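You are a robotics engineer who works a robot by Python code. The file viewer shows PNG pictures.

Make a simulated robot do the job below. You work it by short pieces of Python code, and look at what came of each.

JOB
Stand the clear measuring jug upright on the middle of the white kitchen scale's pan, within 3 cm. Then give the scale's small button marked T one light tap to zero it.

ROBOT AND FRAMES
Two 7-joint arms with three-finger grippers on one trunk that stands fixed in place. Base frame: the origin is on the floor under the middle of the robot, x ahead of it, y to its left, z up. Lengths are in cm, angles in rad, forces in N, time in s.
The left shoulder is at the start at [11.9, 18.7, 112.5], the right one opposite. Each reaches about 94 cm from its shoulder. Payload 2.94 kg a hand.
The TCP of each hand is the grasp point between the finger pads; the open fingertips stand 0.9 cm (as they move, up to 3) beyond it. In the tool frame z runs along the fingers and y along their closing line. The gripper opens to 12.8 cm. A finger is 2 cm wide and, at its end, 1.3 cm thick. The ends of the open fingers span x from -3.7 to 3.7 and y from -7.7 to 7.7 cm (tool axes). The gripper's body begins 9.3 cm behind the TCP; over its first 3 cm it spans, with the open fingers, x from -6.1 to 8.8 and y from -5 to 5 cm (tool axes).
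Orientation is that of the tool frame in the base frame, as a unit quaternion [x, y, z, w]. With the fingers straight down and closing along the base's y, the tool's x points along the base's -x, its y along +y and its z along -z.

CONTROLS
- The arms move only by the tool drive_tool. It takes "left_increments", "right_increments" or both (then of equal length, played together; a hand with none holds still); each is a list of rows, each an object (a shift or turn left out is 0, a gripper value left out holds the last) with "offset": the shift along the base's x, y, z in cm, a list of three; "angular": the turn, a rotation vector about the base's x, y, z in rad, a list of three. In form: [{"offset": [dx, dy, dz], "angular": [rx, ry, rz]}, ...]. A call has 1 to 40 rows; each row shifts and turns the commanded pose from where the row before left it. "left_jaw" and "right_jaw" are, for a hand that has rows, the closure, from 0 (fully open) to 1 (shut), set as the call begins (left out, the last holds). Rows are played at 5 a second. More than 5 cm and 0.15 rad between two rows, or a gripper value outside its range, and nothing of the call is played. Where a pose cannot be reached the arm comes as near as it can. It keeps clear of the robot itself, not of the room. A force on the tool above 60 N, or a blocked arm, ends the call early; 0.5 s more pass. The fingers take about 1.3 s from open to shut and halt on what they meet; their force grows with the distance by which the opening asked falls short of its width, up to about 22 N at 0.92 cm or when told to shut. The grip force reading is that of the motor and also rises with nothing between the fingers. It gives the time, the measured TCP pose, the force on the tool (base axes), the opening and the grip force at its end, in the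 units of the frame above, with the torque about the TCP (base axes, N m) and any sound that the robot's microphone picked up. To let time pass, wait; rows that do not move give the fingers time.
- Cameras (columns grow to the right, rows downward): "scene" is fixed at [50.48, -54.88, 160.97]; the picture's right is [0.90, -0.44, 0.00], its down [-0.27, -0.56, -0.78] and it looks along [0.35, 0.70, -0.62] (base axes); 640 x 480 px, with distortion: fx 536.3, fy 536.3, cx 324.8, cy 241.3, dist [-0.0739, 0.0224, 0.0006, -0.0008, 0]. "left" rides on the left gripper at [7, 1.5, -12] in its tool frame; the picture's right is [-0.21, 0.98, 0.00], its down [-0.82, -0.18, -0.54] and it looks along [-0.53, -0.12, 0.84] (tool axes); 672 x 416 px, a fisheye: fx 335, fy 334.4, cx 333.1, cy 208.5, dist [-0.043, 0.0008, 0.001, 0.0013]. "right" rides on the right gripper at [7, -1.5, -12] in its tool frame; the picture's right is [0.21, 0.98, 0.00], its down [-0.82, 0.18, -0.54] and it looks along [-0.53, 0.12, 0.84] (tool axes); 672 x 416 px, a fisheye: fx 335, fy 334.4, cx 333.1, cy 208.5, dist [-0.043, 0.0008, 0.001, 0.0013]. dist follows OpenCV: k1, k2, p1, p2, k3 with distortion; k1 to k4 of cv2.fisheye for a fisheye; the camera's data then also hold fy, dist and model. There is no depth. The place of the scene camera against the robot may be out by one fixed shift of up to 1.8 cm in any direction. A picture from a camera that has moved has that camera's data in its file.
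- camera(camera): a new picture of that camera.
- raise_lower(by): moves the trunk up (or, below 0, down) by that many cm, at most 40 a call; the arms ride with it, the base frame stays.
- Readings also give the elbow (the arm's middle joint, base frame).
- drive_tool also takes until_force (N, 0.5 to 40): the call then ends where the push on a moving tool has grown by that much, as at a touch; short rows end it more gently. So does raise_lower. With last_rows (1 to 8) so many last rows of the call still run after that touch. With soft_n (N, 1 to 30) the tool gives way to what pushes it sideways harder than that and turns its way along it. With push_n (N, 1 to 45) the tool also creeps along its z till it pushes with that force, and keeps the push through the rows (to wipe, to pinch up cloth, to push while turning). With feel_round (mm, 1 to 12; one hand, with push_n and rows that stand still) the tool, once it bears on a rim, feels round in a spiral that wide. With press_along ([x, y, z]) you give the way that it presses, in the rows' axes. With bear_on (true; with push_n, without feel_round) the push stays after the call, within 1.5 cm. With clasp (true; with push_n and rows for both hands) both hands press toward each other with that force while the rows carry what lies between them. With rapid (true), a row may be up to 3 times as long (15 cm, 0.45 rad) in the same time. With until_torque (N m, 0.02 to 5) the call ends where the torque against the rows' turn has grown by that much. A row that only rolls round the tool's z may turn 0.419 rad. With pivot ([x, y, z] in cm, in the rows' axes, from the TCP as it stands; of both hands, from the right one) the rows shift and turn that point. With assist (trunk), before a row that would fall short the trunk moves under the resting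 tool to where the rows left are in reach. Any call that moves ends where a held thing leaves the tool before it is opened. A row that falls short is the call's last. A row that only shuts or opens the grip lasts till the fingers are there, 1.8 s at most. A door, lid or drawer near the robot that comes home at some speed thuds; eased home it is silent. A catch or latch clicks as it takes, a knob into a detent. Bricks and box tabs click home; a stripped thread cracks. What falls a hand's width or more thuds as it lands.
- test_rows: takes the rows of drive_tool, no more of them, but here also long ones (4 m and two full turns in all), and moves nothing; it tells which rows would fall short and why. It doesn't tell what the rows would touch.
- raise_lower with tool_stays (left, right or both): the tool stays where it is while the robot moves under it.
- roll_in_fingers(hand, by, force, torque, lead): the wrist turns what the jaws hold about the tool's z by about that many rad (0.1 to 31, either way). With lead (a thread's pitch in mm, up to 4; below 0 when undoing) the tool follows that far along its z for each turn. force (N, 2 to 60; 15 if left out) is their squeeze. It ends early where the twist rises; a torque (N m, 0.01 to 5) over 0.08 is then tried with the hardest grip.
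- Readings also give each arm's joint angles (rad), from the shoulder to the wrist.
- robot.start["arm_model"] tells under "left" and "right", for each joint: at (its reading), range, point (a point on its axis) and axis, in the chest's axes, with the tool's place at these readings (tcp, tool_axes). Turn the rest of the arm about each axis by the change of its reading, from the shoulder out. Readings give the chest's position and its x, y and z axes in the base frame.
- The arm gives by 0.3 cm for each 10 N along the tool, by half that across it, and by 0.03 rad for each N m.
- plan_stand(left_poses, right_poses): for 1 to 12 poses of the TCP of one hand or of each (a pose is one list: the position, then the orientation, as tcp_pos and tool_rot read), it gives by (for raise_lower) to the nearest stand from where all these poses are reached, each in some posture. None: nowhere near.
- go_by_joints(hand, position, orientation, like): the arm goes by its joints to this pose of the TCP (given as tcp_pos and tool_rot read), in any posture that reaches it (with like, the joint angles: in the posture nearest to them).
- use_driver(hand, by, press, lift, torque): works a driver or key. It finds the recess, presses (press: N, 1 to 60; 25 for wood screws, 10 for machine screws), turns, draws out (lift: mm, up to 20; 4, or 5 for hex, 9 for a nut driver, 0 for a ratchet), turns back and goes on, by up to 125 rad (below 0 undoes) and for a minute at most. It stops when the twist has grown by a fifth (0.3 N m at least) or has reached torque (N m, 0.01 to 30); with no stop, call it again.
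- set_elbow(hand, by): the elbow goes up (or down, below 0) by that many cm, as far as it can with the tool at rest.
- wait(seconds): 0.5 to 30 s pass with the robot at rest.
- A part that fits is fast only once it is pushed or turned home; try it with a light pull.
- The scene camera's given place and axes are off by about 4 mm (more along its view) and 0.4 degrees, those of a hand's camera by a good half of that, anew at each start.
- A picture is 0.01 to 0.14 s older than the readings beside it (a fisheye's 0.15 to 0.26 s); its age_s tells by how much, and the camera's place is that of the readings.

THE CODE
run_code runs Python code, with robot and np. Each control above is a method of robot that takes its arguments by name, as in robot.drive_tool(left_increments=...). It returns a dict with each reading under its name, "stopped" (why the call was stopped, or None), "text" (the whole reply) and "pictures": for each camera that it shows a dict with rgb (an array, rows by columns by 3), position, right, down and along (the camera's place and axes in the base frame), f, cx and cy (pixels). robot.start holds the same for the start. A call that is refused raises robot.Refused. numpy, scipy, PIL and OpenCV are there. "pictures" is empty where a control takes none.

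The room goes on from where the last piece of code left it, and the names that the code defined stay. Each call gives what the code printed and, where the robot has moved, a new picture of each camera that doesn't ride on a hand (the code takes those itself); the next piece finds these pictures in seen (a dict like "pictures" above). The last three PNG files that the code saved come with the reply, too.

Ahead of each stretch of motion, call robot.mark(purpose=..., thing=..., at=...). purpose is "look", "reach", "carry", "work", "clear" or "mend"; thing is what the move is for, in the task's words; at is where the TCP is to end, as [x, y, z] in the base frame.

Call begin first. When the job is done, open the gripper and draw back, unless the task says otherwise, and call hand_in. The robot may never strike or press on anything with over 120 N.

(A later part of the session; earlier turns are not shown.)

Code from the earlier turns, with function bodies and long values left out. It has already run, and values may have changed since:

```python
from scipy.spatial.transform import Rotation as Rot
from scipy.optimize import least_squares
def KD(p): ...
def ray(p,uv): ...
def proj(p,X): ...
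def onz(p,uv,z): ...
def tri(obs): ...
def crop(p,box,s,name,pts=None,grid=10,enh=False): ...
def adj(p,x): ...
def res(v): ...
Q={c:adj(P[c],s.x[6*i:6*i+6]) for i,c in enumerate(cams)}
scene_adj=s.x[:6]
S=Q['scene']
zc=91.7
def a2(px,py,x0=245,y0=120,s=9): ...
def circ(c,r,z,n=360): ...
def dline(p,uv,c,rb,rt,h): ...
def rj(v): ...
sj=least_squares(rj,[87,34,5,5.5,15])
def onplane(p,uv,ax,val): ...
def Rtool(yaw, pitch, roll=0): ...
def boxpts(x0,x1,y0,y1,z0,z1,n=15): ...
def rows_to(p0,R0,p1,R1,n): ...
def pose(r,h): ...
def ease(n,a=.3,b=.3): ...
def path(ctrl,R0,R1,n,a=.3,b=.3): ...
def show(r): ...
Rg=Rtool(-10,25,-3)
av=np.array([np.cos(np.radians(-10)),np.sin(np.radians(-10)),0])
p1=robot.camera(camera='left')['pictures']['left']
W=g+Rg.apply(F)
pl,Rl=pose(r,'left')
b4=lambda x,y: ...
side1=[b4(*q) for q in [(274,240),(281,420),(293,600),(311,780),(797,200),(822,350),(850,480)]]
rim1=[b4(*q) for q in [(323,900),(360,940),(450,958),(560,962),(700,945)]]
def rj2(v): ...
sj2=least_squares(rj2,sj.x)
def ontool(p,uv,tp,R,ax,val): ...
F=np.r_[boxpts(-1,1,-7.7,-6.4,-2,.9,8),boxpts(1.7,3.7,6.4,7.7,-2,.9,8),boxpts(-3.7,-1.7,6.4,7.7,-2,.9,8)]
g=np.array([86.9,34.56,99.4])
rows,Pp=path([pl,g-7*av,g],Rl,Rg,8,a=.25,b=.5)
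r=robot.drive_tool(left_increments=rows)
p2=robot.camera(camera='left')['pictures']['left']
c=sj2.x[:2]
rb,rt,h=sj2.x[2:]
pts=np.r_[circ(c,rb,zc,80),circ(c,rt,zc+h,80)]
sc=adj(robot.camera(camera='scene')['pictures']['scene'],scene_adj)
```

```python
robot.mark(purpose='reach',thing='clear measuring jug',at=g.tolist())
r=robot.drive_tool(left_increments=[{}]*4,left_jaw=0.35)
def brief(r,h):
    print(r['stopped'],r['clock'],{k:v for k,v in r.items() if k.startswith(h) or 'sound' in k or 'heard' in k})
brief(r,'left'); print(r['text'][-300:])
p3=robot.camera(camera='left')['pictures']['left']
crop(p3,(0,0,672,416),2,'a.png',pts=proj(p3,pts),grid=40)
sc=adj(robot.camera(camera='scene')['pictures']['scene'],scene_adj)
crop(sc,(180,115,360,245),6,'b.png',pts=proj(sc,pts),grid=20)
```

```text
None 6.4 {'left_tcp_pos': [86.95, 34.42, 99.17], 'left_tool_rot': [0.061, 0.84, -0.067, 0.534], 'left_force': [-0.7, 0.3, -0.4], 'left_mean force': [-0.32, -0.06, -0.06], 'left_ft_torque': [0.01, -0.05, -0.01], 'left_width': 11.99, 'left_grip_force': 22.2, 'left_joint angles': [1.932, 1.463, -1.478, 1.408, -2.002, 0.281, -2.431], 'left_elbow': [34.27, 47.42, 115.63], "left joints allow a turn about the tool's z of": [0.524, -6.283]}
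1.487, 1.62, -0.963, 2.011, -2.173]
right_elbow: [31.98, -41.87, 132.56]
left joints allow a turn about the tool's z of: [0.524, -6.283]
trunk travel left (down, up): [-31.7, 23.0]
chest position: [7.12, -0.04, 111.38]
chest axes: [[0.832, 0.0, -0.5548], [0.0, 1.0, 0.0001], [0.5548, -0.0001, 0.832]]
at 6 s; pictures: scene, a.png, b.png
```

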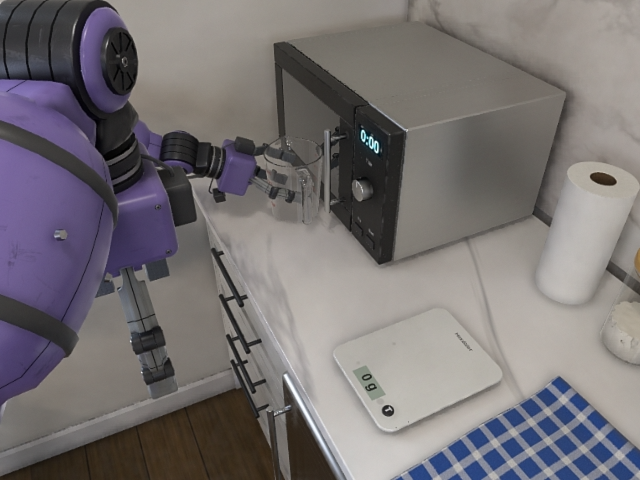

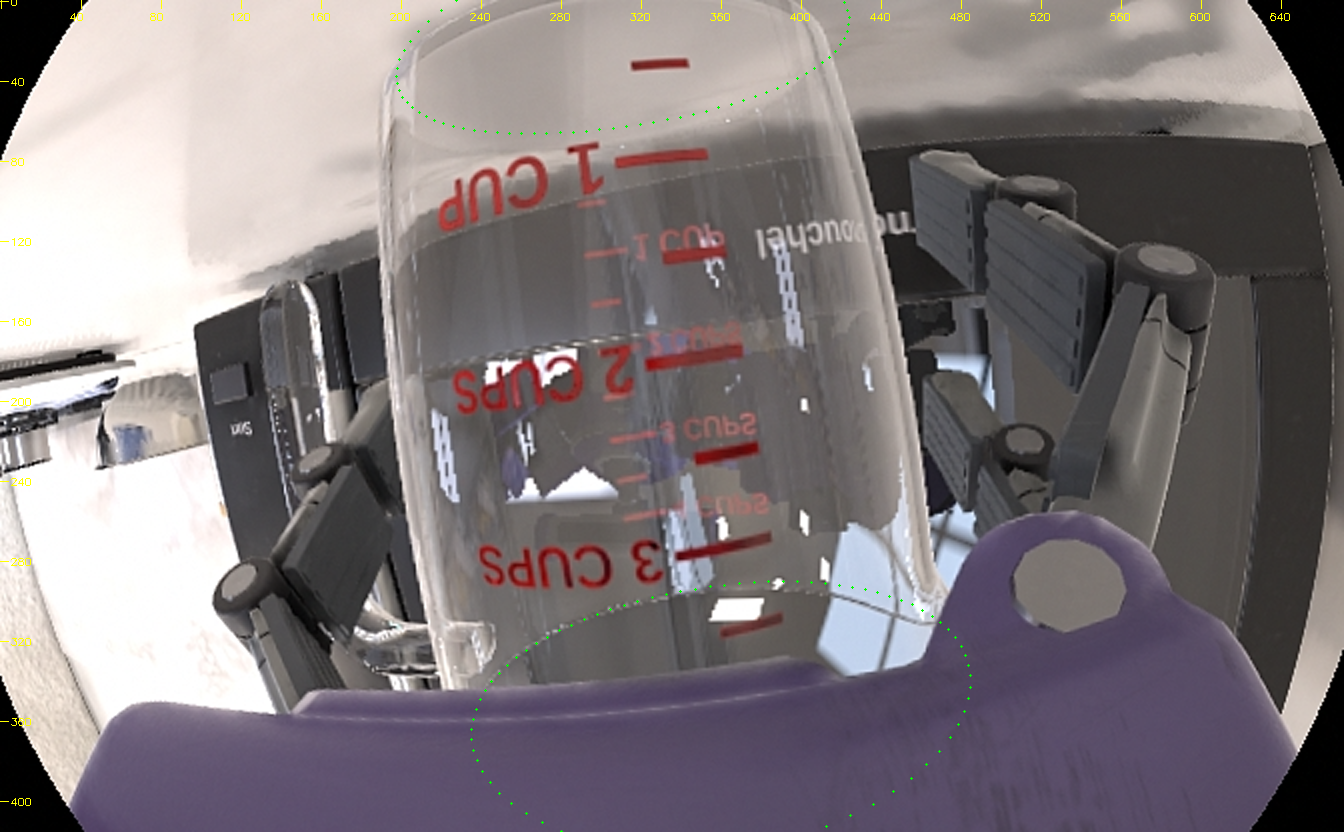

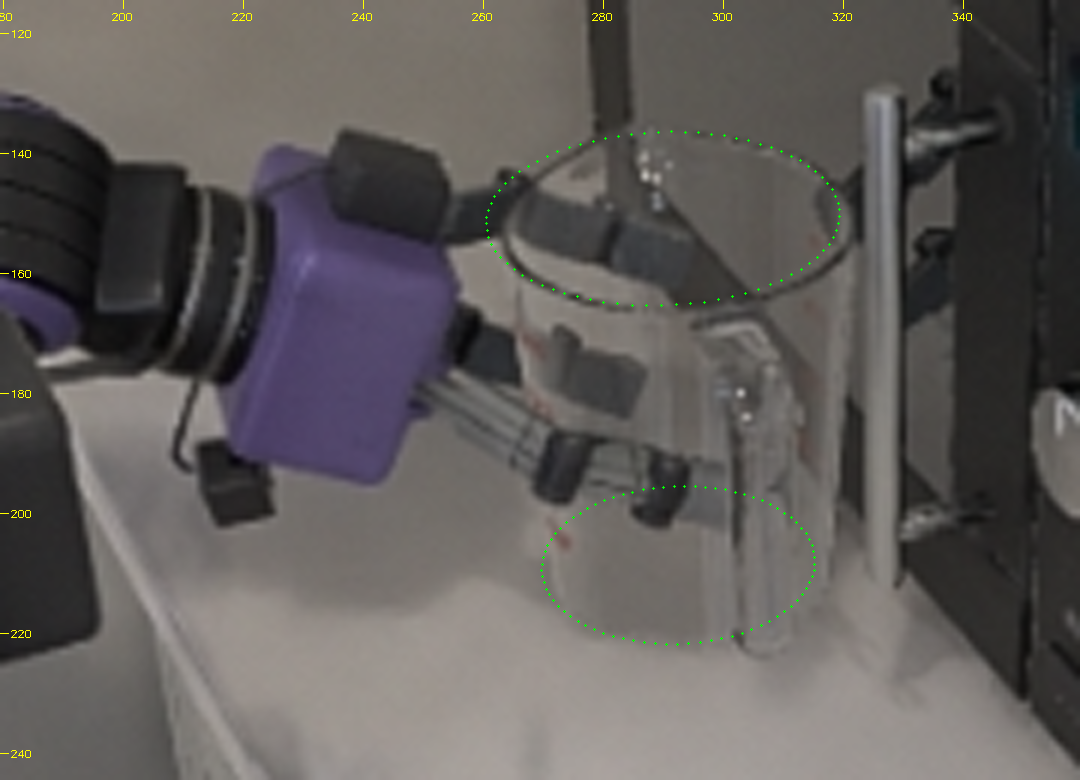

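```python
pg,Rgr=pose(r,'left')
robot.mark(purpose='carry',thing='clear measuring jug',at=[87.0,-14.0,101.1])
rows,Pp=path([pg,pg+[-1,0.1,3],[81,33,104.5]],Rgr,Rgr,7,a=.4,b=.3)
r=robot.drive_tool(left_increments=rows); brief(r,'left')
p4=robot.camera(camera='left')['pictures']['left']
pl,Rl=pose(r,'left')
ptsT=Rgr.inv().apply(pts+[.35,-.45,0]-pg)
crop(p4,(0,0,672,416),2,'a.png',pts=proj(p4,pl+Rl.apply(ptsT)),grid=40)
sc=adj(robot.camera(camera='scene')['pictures']['scene'],scene_adj)
crop(sc,(160,100,340,240),6,'b.png',pts=proj(sc,pl+Rl.apply(ptsT)),grid=20)
```

```text
None 8.1 {'left_tcp_pos': [80.88, 32.83, 104.54], 'left_tool_rot': [0.061, 0.841, -0.067, 0.534], 'left_force': [-0.4, -0.4, -1.5], 'left_ft_torque': [-0.01, -0.01, 0.01], 'left_width': 11.99, 'left_grip_force': 21.1, 'left_joint angles': [1.957, 1.628, -1.396, 1.684, -2.11, 0.429, -2.286], 'left_elbow': [28.96, 50.51, 117.54], "left joints allow a turn about the tool's z of": [0.524, -6.283]}
at 8 s; pictures: scene, a.png, b.png
```

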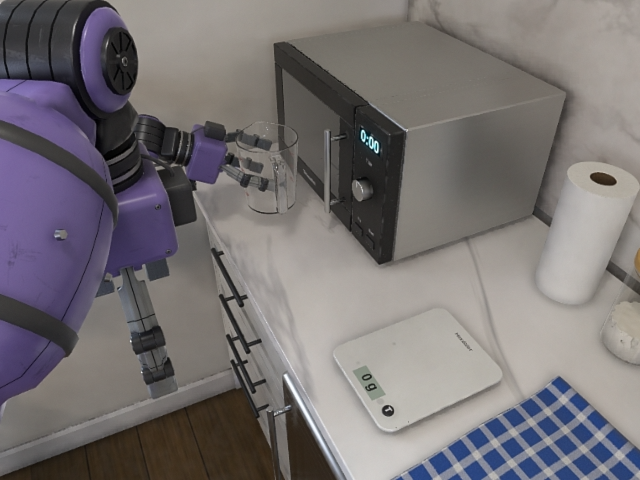

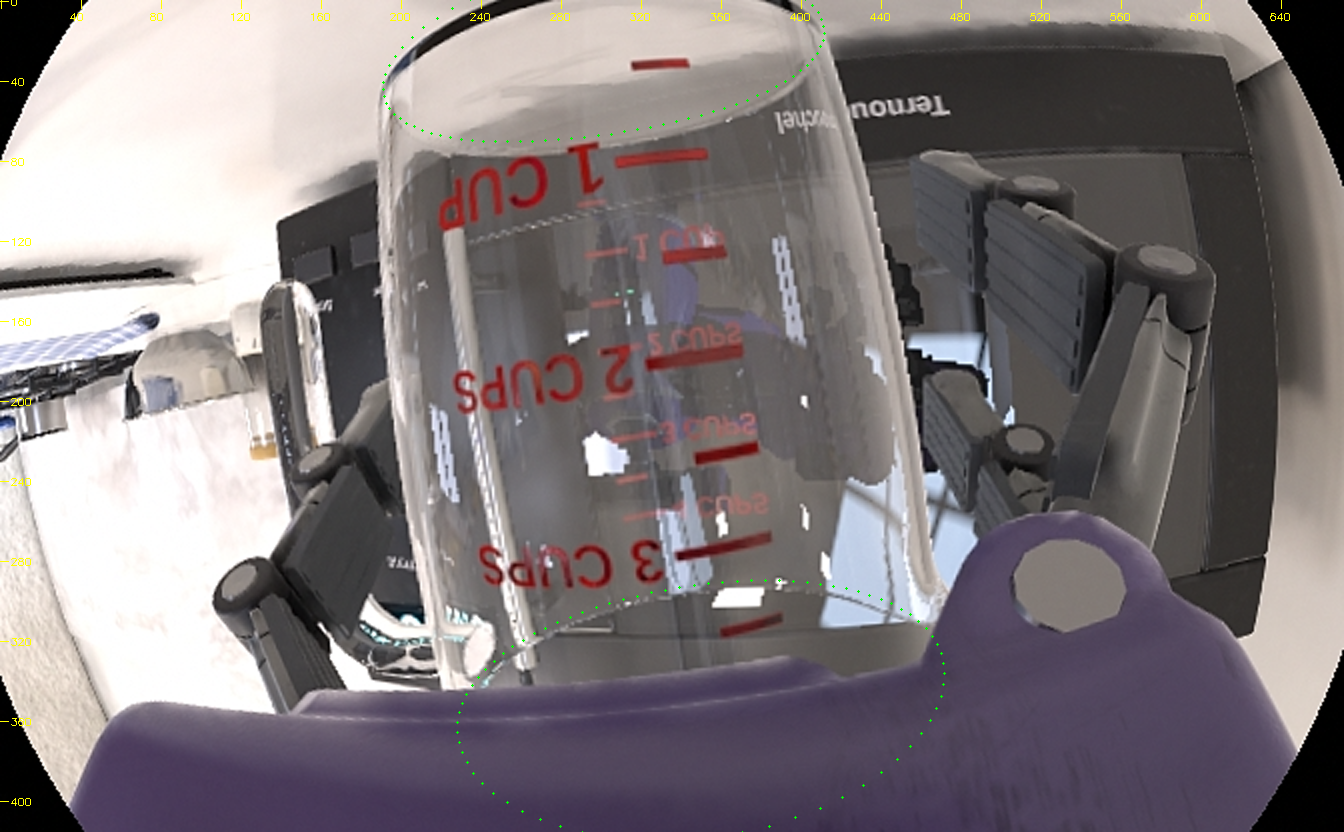

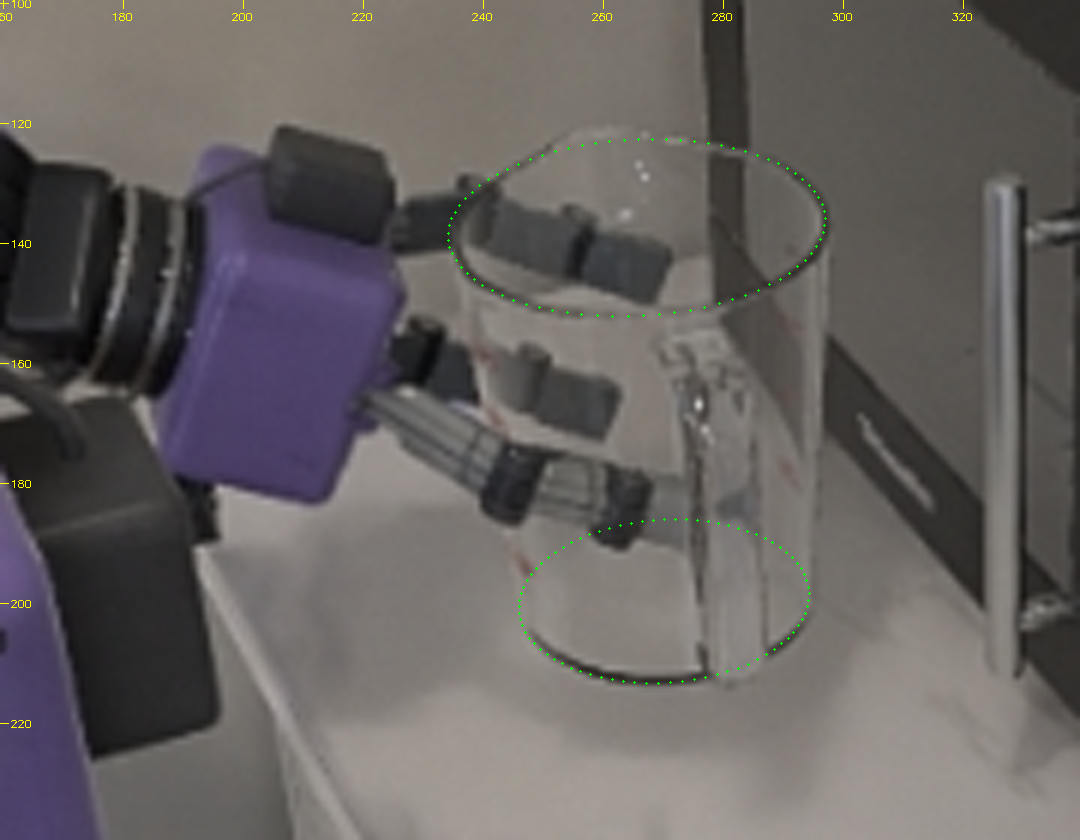

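```python
place=np.array([86.9,-13.75,101.05])
above=place+[0,0,1.1]
rows,Pp=path([pl,[79.3,24,105.3],[80,2,106],[86.3,-13,106],above],Rl,Rgr,19,a=.25,b=.45)
print(np.round(Pp,1))
t=robot.test_rows(left_increments=rows); print(t['text'])
if 'every row' in t['text']:
    robot.mark(purpose='carry',thing='clear measuring jug',at=place.tolist())
    r=robot.drive_tool(left_increments=rows); brief(r,'left'); brief(r,'right')
    p5=robot.camera(camera='left')['pictures']['left']
    pl,Rl=pose(r,'left')
    crop(p5,(0,0,672,416),2,'a.png',pts=proj(p5,pl+Rl.apply(ptsT)),grid=40)
    sc=adj(robot.camera(camera='scene')['pictures']['scene'],scene_adj)
    crop(sc,(300,230,520,445),5,'b.png',pts=proj(sc,np.r_[pl+Rl.apply(ptsT),circ([86.85,-14.2],.3,93.6,10)]),grid=20)
```

```text
[[ 80.9  32.8 104.5]
 [ 80.8  32.3 104.6]
 [ 80.5  30.7 104.7]
 [ 80.2  28.1 104.9]
 [ 80.   25.  105.1]
 [ 79.9  21.6 105.3]
 [ 79.9  18.1 105.4]
 [ 80.1  14.7 105.5]
 [ 80.3  11.2 105.6]
 [ 80.7   7.8 105.7]
 [ 81.3   4.4 105.8]
 [ 82.    1.  105.9]
 [ 82.8  -2.3 105.9]
 [ 83.7  -5.3 105.8]
 [ 84.6  -8.1 105.5]
 [ 85.4 -10.4 105. ]
 [ 86.1 -12.2 104.2]
 [ 86.6 -13.3 103.3]
 [ 86.8 -13.7 102.5]
 [ 86.9 -13.7 102.1]]
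every row is in reach
None 12.4 {'left_tcp_pos': [86.89, -13.65, 102.08], 'left_tool_rot': [0.061, 0.841, -0.067, 0.534], 'left_force': [-0.2, 0.2, -2.0], 'left_ft_torque': [0.01, -0.03, -0.02], 'left_width': 11.99, 'left_grip_force': 22.1, 'left_joint angles': [2.061, 0.548, -1.211, 1.229, -2.658, 1.028, -1.892], 'left_elbow': [48.56, 19.34, 110.25], "left joints allow a turn about the tool's z of": [0.0, -5.061]}
None 12.4 {'right_tcp_pos': [50.8, -18.93, 124.72], 'right_tool_rot': [0.001, 1.0, 0.001, 0.0], 'right_force': [-0.3, -0.5, 0.6], 'right_ft_torque': [0.0, 0.0, 0.03], 'right_width': 12.82, 'right_grip_force': 0.1, 'right_joint angles': [2.819, 1.37, -1.487, 1.62, -0.963, 2.011, -2.173], 'right_elbow': [31.98, -41.87, 132.56]}
at 12 s; pictures: scene, a.png, b.png
```

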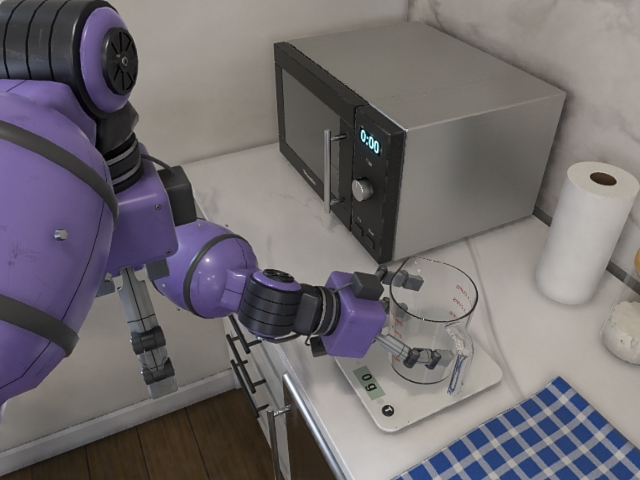

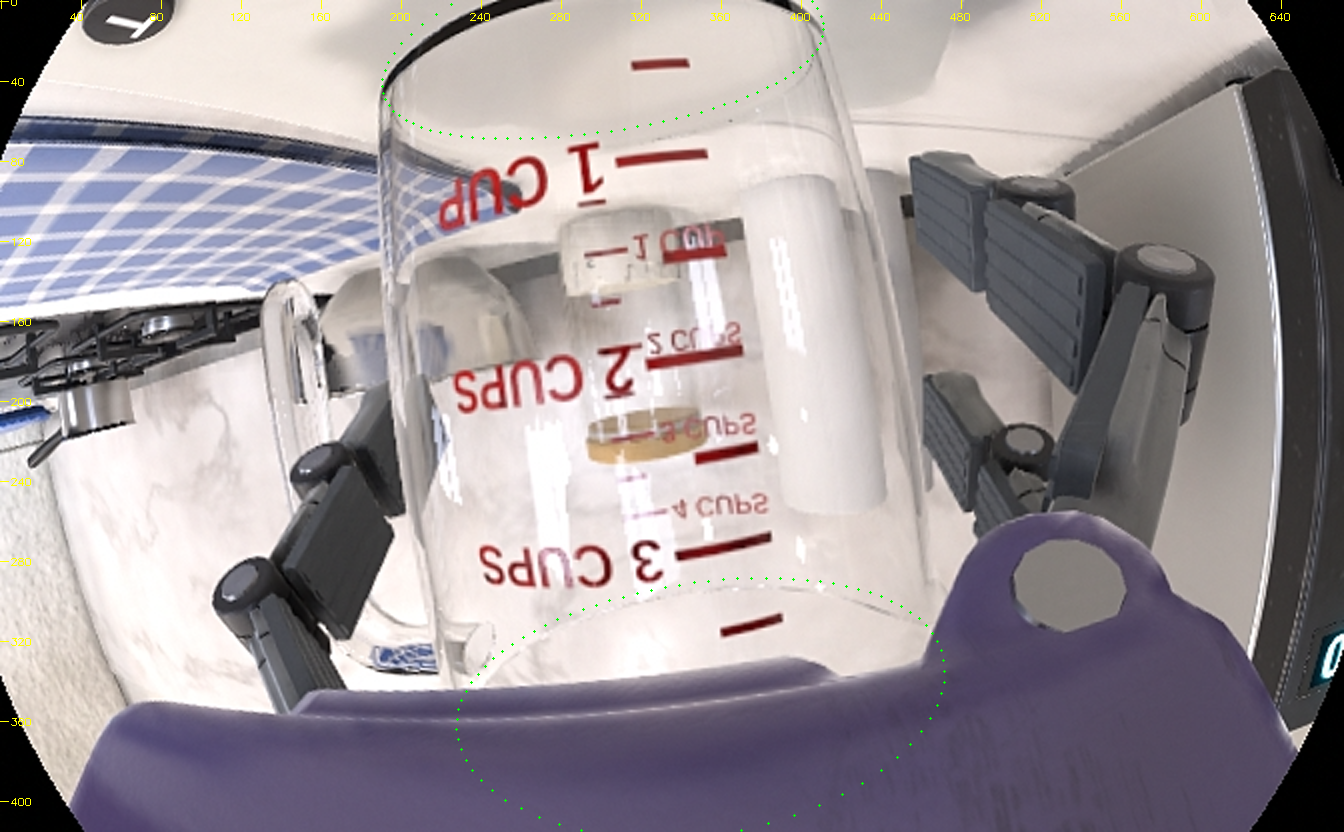

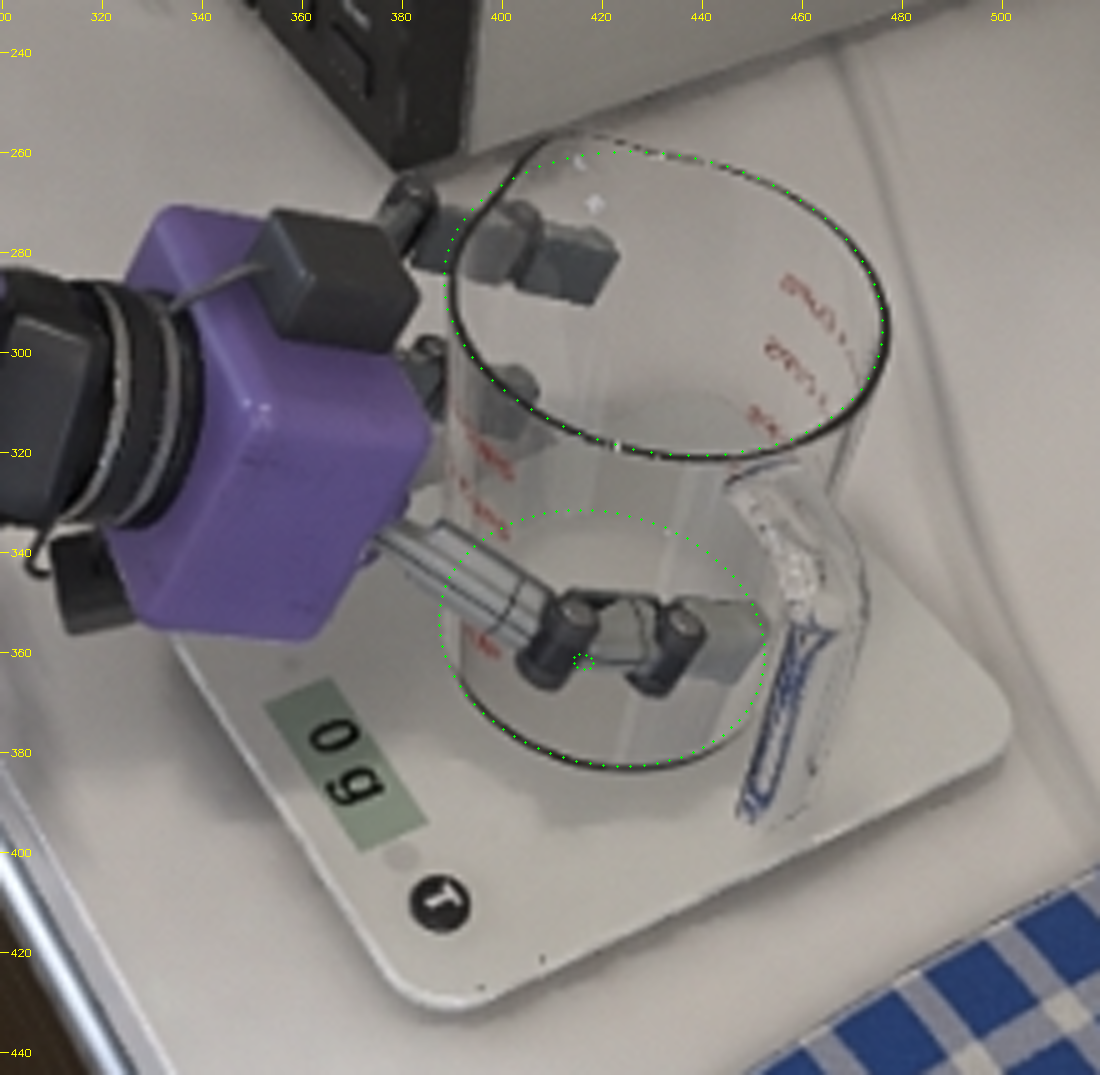

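```python
robot.mark(purpose='carry',thing='clear measuring jug',at=place.tolist())
rows=[dict(offset=[0,0,-d]) for d in [.25,.25,.2]+[.13]*8]
r=robot.drive_tool(left_increments=rows,until_force=2.5); brief(r,'left')
pl,Rl=pose(r,'left')
p6=robot.camera(camera='left')['pictures']['left']
crop(p6,(0,0,672,416),2,'a.png',pts=proj(p6,pl+Rl.apply(ptsT)),grid=40)
sc=adj(robot.camera(camera='scene')['pictures']['scene'],scene_adj)
crop(sc,(300,230,520,445),5,'b.png',pts=proj(sc,np.r_[pl+Rl.apply(ptsT),circ([86.85,-14.2],.3,93.6,10)]),grid=20)
```

```text
stopped in row 9 (left hand): the force on the tool changed by as much as was asked; the commanded pose now lies on the row's line, as far along as the tool got 14.8 {'left_tcp_pos': [87.08, -13.74, 101.0], 'left_tool_rot': [0.062, 0.84, -0.069, 0.534], 'left_force': [0.9, -0.4, 0.3], 'left_ft_torque': [-0.01, -0.02, -0.03], 'left_width': 11.99, 'left_grip_force': 22.3, 'left_joint angles': [2.047, 0.543, -1.22, 1.225, -2.677, 1.018, -1.876], 'left_elbow': [48.62, 19.66, 109.56], "left joints allow a turn about the tool's z of": [0.0, -5.061]}
at 15 s; pictures: scene, a.png, b.png
```

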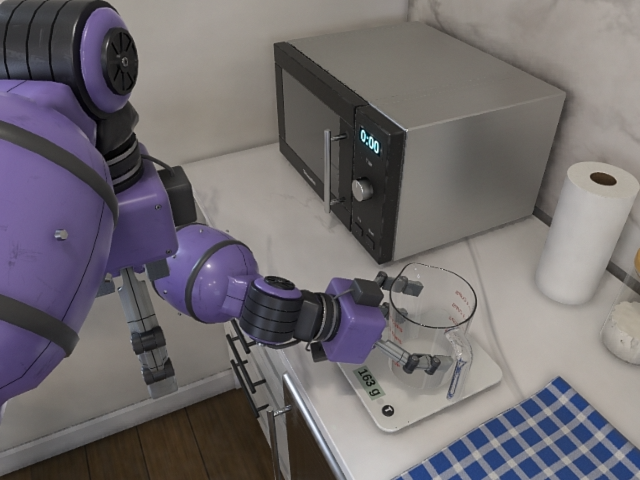

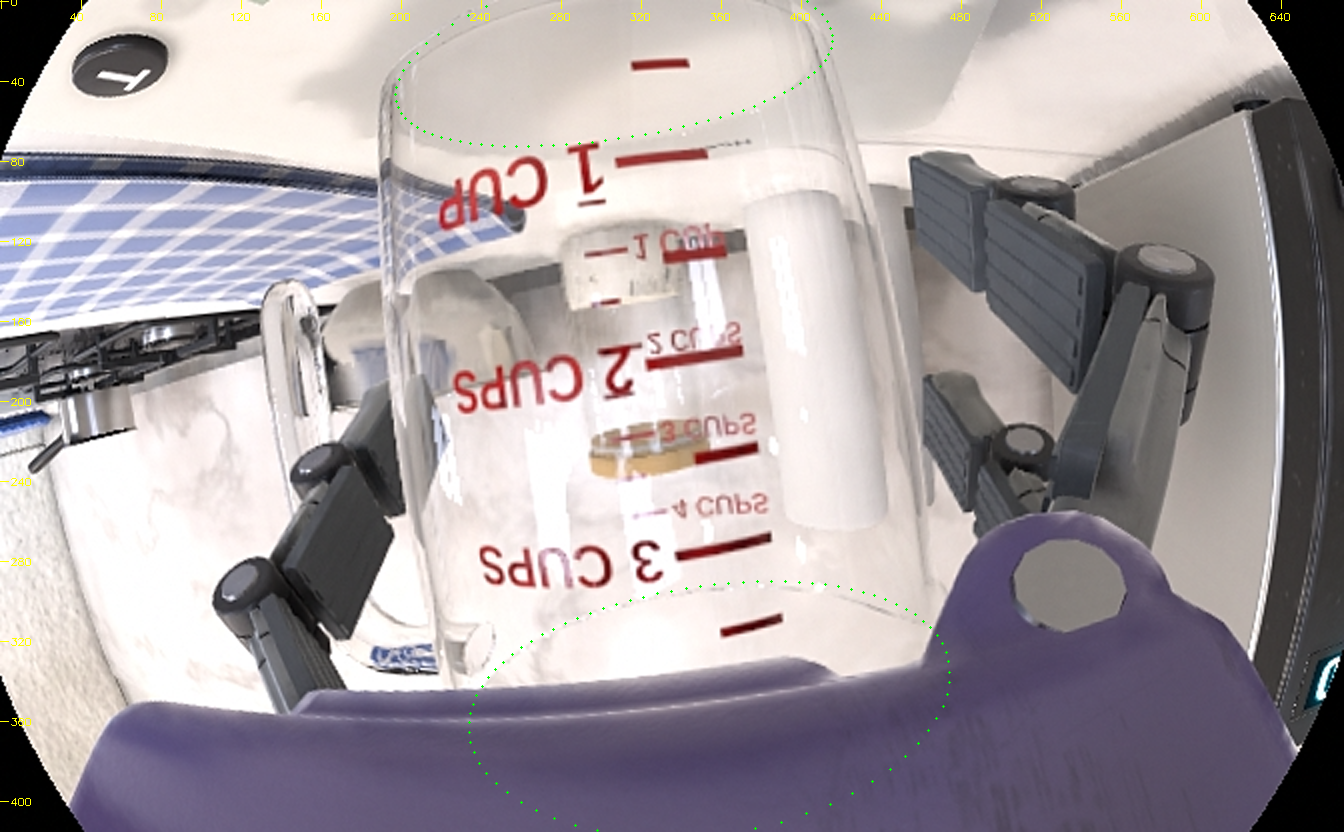

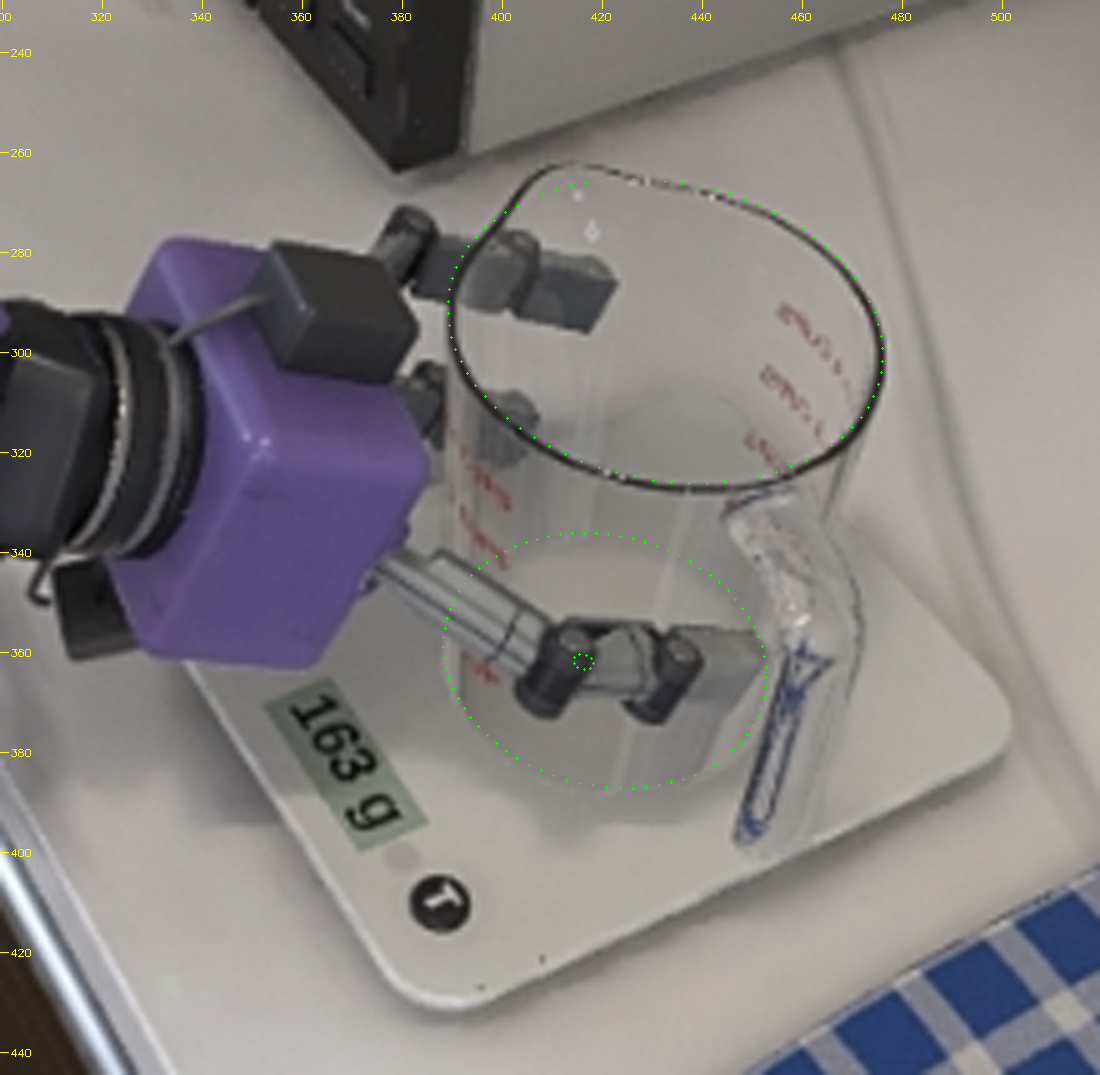

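```python
print('T',tri([(S,(387.7,410.1)),(Q['right'],(293.2,240.1)),(p6,(59.5,34))]), onz(p6,(59.5,34),93.65))
Tb=np.array([78.4,-19.65,93.65]); jc=pl[:2]+[.55,-.46]; print(jc)
parts=dict(single=np.r_[boxpts(-1,1,-7.7,-6.4,-2,.9),boxpts(-1.1,1.1,-8.7,-6.4,-6.5,-2)],
 pair=np.r_[boxpts(1.7,3.7,6.4,7.7,-2,.9),boxpts(-3.7,-1.7,6.4,7.7,-2,.9),boxpts(-3.8,3.8,6.4,8.7,-6.5,-2)],
 body=boxpts(-6.1,8.8,-5,5,-14,-9.3))
tipT=np.array([1,-7.1,.9])
for yaw,pitch,roll in [(-10,50,10),(-10,55,15),(-5,50,15),(0,50,15),(-10,50,20),(0,55,20),(-15,50,15),(0,60,12)]:
    Rt=Rtool(yaw,pitch,roll); tp=Tb-Rt.apply(tipT); o=[]
    for k,v in parts.items():
        W=tp+Rt.apply(v); rr=np.hypot(*(W[:,:2]-jc).T)-np.interp(W[:,2],[93.6,108],[5,6]); 
        d=np.where(W[:,2]>108,np.hypot(np.maximum(rr,0),W[:,2]-108),rr)
        o.append((k,round(W[:,2].min()-93.6,1),round(d.min(),1)))
    back=pl-7*av+[0,.1,-.4]
    rows=rows_to(pl,Rl,back,Rl,3)+rows_to(back,Rl,tp+[0,0,2],Rt,8)+rows_to(tp+[0,0,2],Rt,tp+[0,0,-.5],Rt,2)
    print(yaw,pitch,roll,tp,o,robot.test_rows(left_increments=rows)['text'])
```

```text
T (array([ 78.387, -19.663,  93.633]), [0.02, 0.03, 0.02]) [ 78.391 -19.624  93.65 ]
[ 87.63 -14.2 ]
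-10 50 10 [ 79.759 -13.024  96.195] [('single', np.float64(-0.1), np.float64(4.2)), ('pair', np.float64(0.7), np.float64(2.0)), ('body', np.float64(3.2), np.float64(3.3))] every row is in reach
-10 55 15 [ 79.83  -13.283  96.754] [('single', np.float64(-0.1), np.float64(4.2)), ('pair', np.float64(2.0), np.float64(1.5)), ('body', np.float64(4.3), np.float64(2.2))] every row is in reach
-5 50 15 [ 79.154 -13.178  96.774] [('single', np.float64(-0.1), np.float64(4.2)), ('pair', np.float64(1.9), np.float64(2.5)), ('body', np.float64(3.3), np.float64(3.8))] every row is in reach
0 50 15 [ 78.588 -13.137  96.774] [('single', np.float64(-0.1), np.float64(4.1)), ('pair', np.float64(1.9), np.float64(3.4)), ('body', np.float64(3.3), np.float64(4.4))] every row is in reach
-10 50 20 [ 79.664 -13.561  97.33 ] [('single', np.float64(-0.2), np.float64(4.3)), ('pair', np.float64(3.0), np.float64(1.0)), ('body', np.float64(3.4), np.float64(3.5))] every row is in reach
0 55 20 [ 78.703 -13.427  97.31 ] [('single', np.float64(-0.2), np.float64(4.1)), ('pair', np.float64(3.2), np.float64(2.8)), ('body', np.float64(4.4), np.float64(3.4))] every row is in reach
-15 50 15 [ 80.267 -13.407  96.774] [('single', np.float64(-0.1), np.float64(4.3)), ('pair', np.float64(1.9), np.float64(0.6)), ('body', np.float64(3.3), np.float64(2.7))] every row is in reach
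0 60 12 [ 78.816 -12.971  96.378] [('single', np.float64(-0.1), np.float64(3.9)), ('pair', np.float64(1.5), np.float64(3.6)), ('body', np.float64(5.3), np.float64(2.2))] every row is in reach
at 15 s; pictures: scene
```

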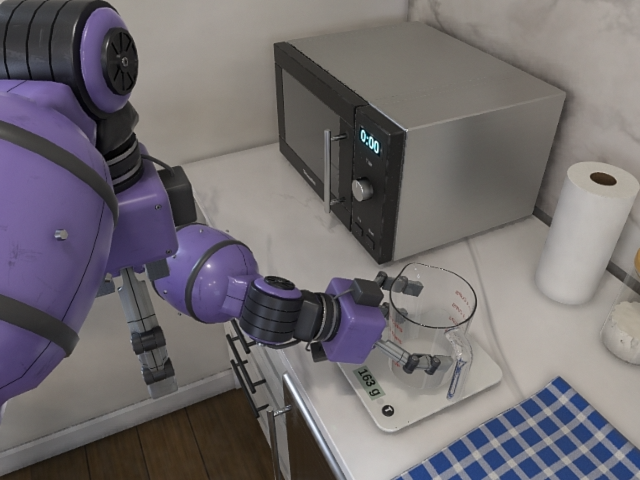

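```python
Rt=Rtool(-5,50,15); tp=Tb-Rt.apply(tipT); hover=tp+[0,0,1.3]
n=14
_,Pp=path([pl,pl-5*av+[0,.25,-.3],pl-9.5*av+[0,.1,-.3],hover+[-.5,.1,1.2],hover],Rl,Rl,n,a=.25,b=.6)
u=np.clip((np.arange(n+1)-5)/(n-5),0,1); u=u*u*(3-2*u)
rv=(Rt*Rl.inv()).as_rotvec()
rowsB=[dict(offset=(Pp[i+1]-Pp[i]).tolist(),angular=(rv*(u[i+1]-u[i])).tolist()) for i in range(n)]
for i in range(n+1):
    Ri=Rot.from_rotvec(rv*u[i])*Rl;o=[]
    for k,v in parts.items():
        W=Pp[i]+Ri.apply(v); rr=np.hypot(*(W[:,:2]-jc).T)-np.interp(W[:,2],[93.6,108],[5,6]); 
        d=np.where(W[:,2]>108,np.hypot(np.maximum(rr,0),W[:,2]-108),rr)
        o+=[W[:,2].min()-93.6,d.min()]
    print(Pp[i],round(u[i],2),np.round(o,1))
print(robot.test_rows(left_increments=rowsB)['text'])
```

```text
[ 87.08 -13.74 101.  ] 0.0 [6.4 0.4 3.3 1.2 3.1 2.5]
[ 86.836 -13.685 100.985] 0.0 [6.4 0.4 3.3 1.2 3.1 2.5]
[ 86.153 -13.532 100.945] 0.0 [6.4 0.4 3.2 1.2 3.  2.8]
[ 85.164 -13.316 100.89 ] 0.0 [6.3 0.5 3.2 1.3 3.  3.4]
[ 84.065 -13.085 100.831] 0.0 [6.3 0.8 3.1 1.4 2.9 4.3]
[ 82.962 -12.867 100.773] 0.0 [6.2 1.3 3.1 1.8 2.9 5.2]
[ 81.857 -12.668 100.712] 0.03 [6.1 2.  3.1 2.2 3.  6.1]
[ 80.763 -12.502 100.635] 0.13 [5.8 2.7 3.2 2.7 3.6 6.8]
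[ 79.72  -12.404 100.513] 0.26 [5.4 3.4 3.5 3.1 4.1 7.3]
[ 78.82  -12.473 100.211] 0.42 [4.7 4.1 3.6 3.5 4.5 7.4]
[ 78.594 -12.805  99.524] 0.58 [3.6 4.5 3.3 3.3 4.4 6.8]
[ 78.796 -13.026  98.91 ] 0.74 [2.6 4.4 3.2 2.9 4.5 5.7]
[ 78.992 -13.13   98.455] 0.87 [1.9 4.2 3.1 2.6 4.5 4.9]
[ 79.114 -13.169  98.171] 0.97 [1.4 4.1 3.2 2.4 4.6 4.3]
[ 79.154 -13.178  98.074] 1.0 [1.2 4.1 3.2 2.4 4.6 4.1]
every row is in reach
at 15 s; pictures: scene
```

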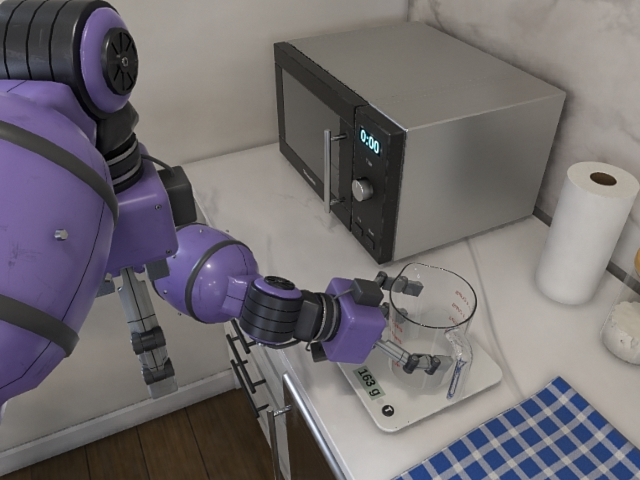

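```python
robot.mark(purpose='clear',thing='clear measuring jug',at=Pp[8].tolist())
r=robot.drive_tool(left_increments=[{}]*2,left_jaw=0); brief(r,'left')
if r['left_width']>12.7:
    robot.mark(purpose='reach',thing="scale's button marked T",at=hover.tolist())
    r=robot.drive_tool(left_increments=rowsB); brief(r,'left'); brief(r,'right')
pl,Rl=pose(r,'left')
tipW=pl+Rl.apply(tipT); print('tip',tipW)
mk=np.r_[pl+Rl.apply(boxpts(-1,1,-7.7,-6.4,-2,.9,8)),np.linspace(tipW,[tipW[0],tipW[1],93.65],8)]
p7=robot.camera(camera='left')['pictures']['left']
crop(p7,(0,0,672,416),2,'a.png',grid=40)
crop(p7,(90,110,290,280),5,'c.png',pts=proj(p7,mk),grid=20)
sc=adj(robot.camera(camera='scene')['pictures']['scene'],scene_adj)
crop(sc,(300,230,520,445),5,'b.png',pts=proj(sc,np.r_[mk,circ(jc,rt,93.6+h,80),circ(jc,rb,93.6,80)]),grid=20)
```

```text
None 15.8 {'left_tcp_pos': [87.08, -13.73, 101.0], 'left_tool_rot': [0.062, 0.84, -0.069, 0.534], 'left_force': [0.0, -0.3, -0.9], 'left_mean force': [0.18, -0.05, 0.25], 'left_ft_torque': [0.01, 0.03, -0.02], 'left_width': 12.8, 'left_grip_force': 0.1, 'left_joint angles': [2.047, 0.543, -1.218, 1.225, -2.677, 1.018, -1.876], 'left_elbow': [48.62, 19.66, 109.56], "left joints allow a turn about the tool's z of": [0.0, -5.061]}
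None 18.9 {'left_tcp_pos': [79.04, -13.2, 98.02], 'left_tool_rot': [0.085, 0.929, 0.113, 0.343], 'left_force': [0.0, 0.4, 0.5], 'left_ft_torque': [0.0, -0.03, -0.02], 'left_width': 12.8, 'left_grip_force': 0.1, 'left_joint angles': [2.07, 0.349, -1.03, 1.115, -2.512, 1.614, -2.248], 'left_elbow': [47.63, 12.41, 109.04], "left joints allow a turn about the tool's z of": [0.175, -5.411]}
None 18.9 {'right_tcp_pos': [50.76, -18.93, 124.73], 'right_tool_rot': [0.001, 1.0, 0.001, 0.0], 'right_force': [0.4, -0.9, 0.0], 'right_ft_torque': [0.0, -0.02, 0.01], 'right_width': 12.82, 'right_grip_force': 0.2, 'right_joint angles': [2.817, 1.368, -1.485, 1.62, -0.965, 2.011, -2.173], 'right_elbow': [31.98, -41.87, 132.56]}
tip [ 78.309 -19.645  94.834]
at 19 s; pictures: scene, a.png, c.png, b.png
```

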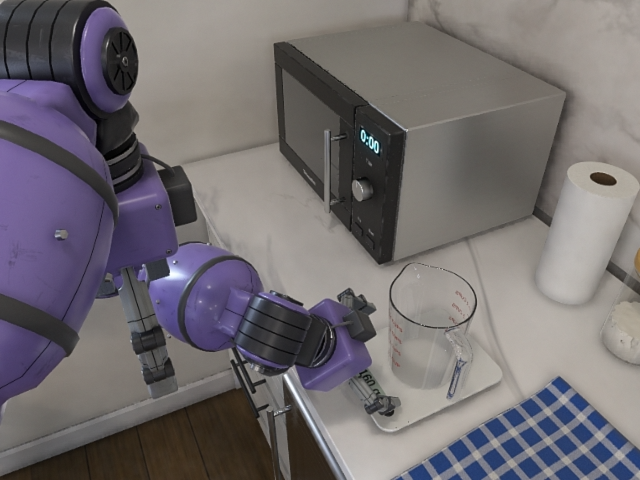

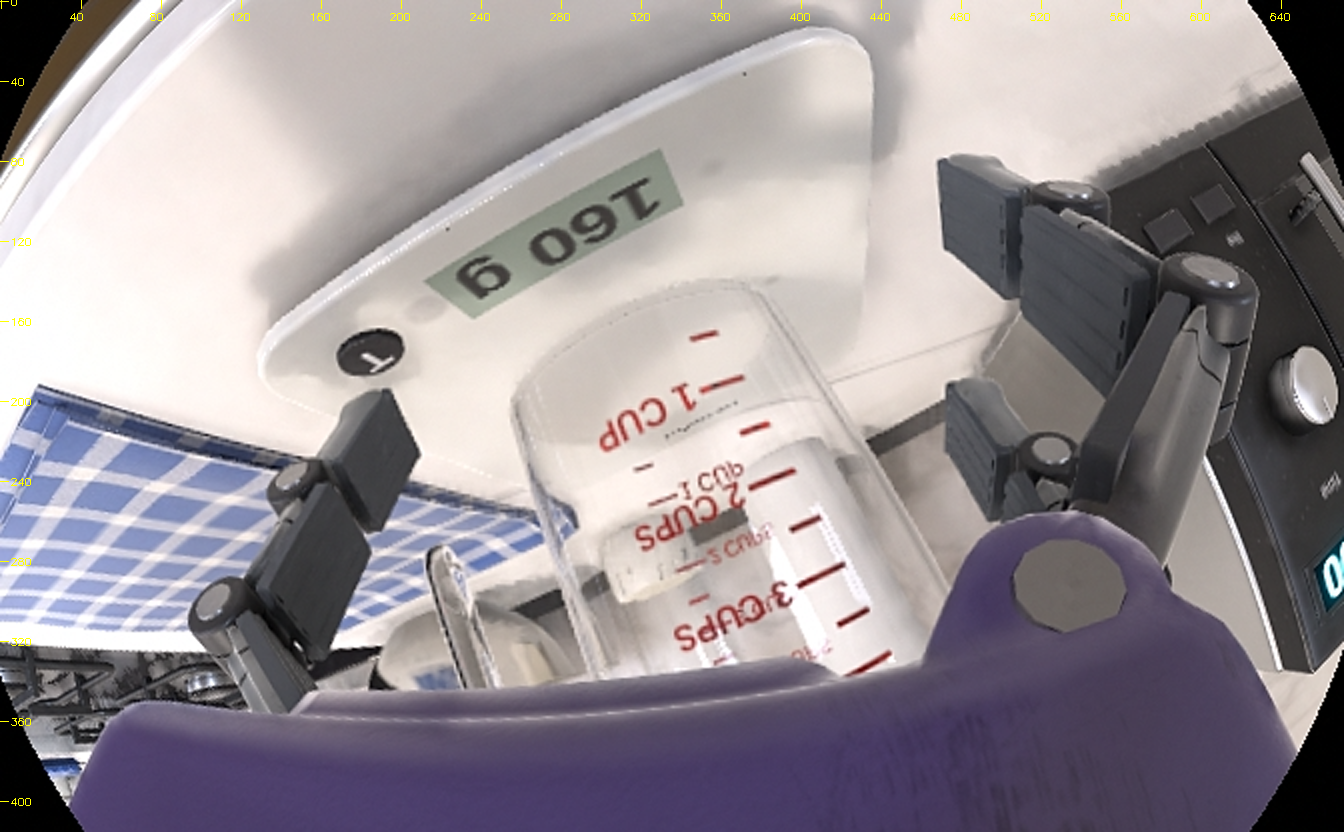

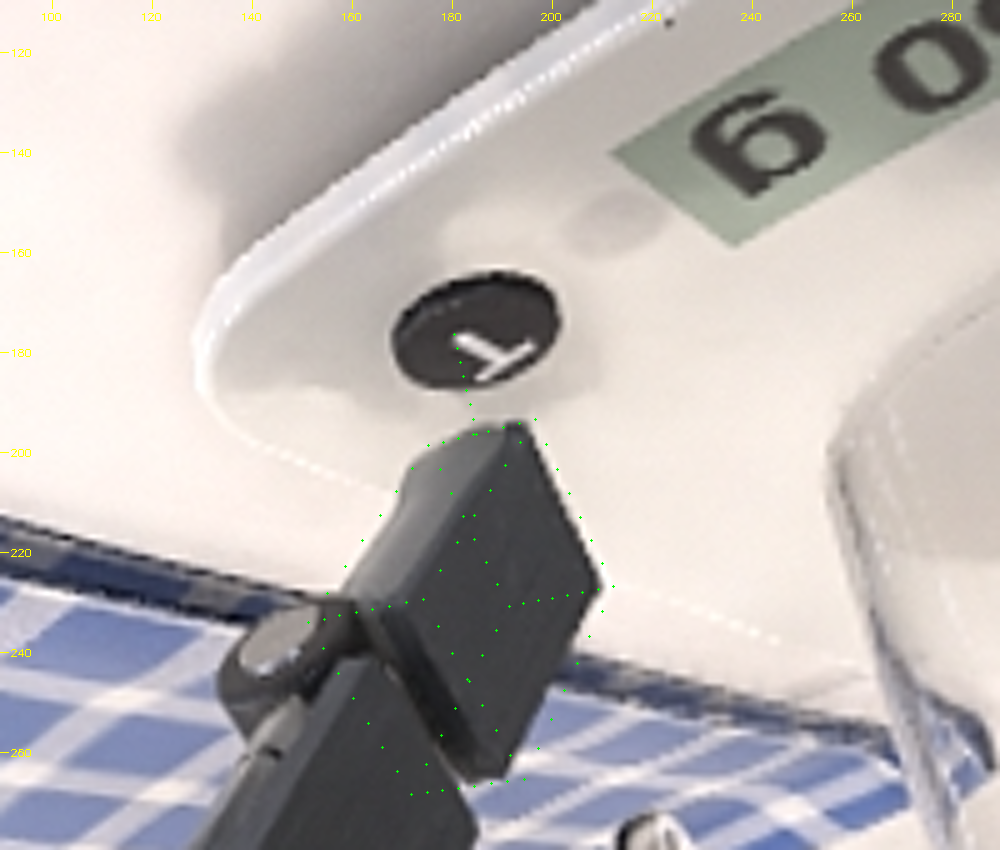

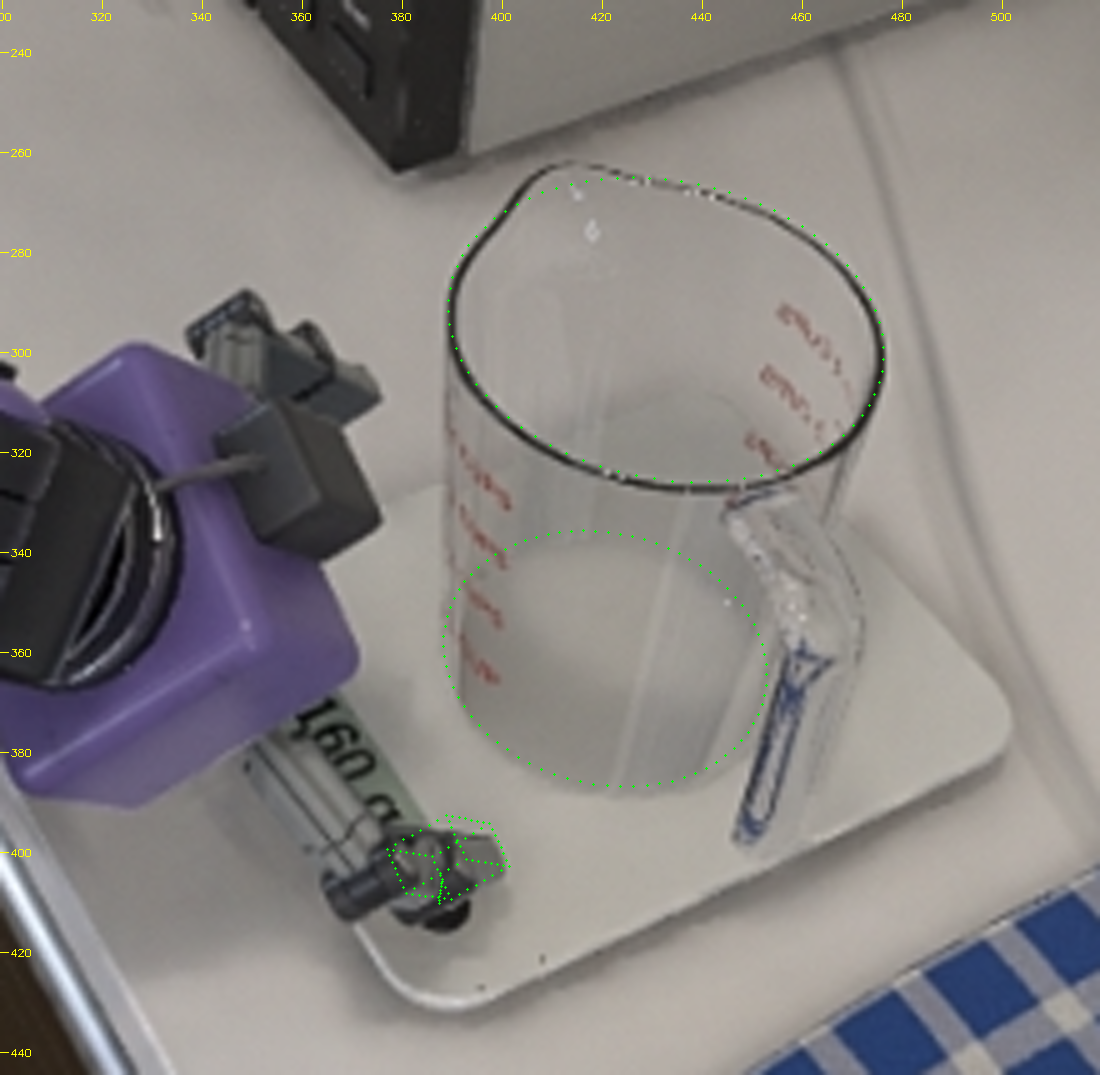

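```python
robot.mark(purpose='work',thing="scale's button marked T",at=(tp+[0,.1,0]).tolist())
rows=[dict(offset=[.04,.04,-.3]),dict(offset=[.04,.04,-.3]),dict(offset=[0,.02,-.2])]+[dict(offset=[0,0,-.1])]*11+[dict(offset=[0,0,1.0]),dict(offset=[-.3,0,1.2])]
r=robot.drive_tool(left_increments=rows,until_force=2.5,last_rows=2); print(r['text'])
pl,Rl=pose(r,'left')
p8=robot.camera(camera='left')['pictures']['left']
crop(p8,(0,0,672,416),2,'a.png',grid=40)
```

```text
clock: 22.0
left_tcp_pos: [78.86, -12.76, 99.3]
left_tool_rot: [0.085, 0.928, 0.111, 0.345]
left_force: [0.5, 0.8, 0.6]
left_ft_torque: [0.03, 0.0, -0.04]
left_width: 12.8
left_grip_force: 0.0
left_joint angles: [2.094, 0.374, -1.042, 1.14, -2.48, 1.625, -2.239]
left_elbow: [47.93, 13.09, 110.42]
right_tcp_pos: [50.78, -18.91, 124.72]
right_tool_rot: [0.001, 1.0, 0.001, 0.0]
right_force: [0.4, 0.9, 0.3]
right_ft_torque: [-0.01, 0.01, 0.02]
right_width: 12.82
right_grip_force: 0.0
right_joint angles: [2.819, 1.368, -1.485, 1.618, -0.963, 2.012, -2.173]
right_elbow: [31.78, -42.03, 132.26]
left joints allow a turn about the tool's z of: [0.175, -5.411]
a touch in row 9; it went on from row 15
trunk travel left (down, up): [-31.7, 23.1]
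chest position: [7.04, 0.03, 111.23]
chest axes: [[0.8316, 0.0, -0.5554], [0.0, 1.0, 0.0], [0.5554, 0.0, 0.8316]]
heard: click
at 22 s; pictures: scene, a.png
```

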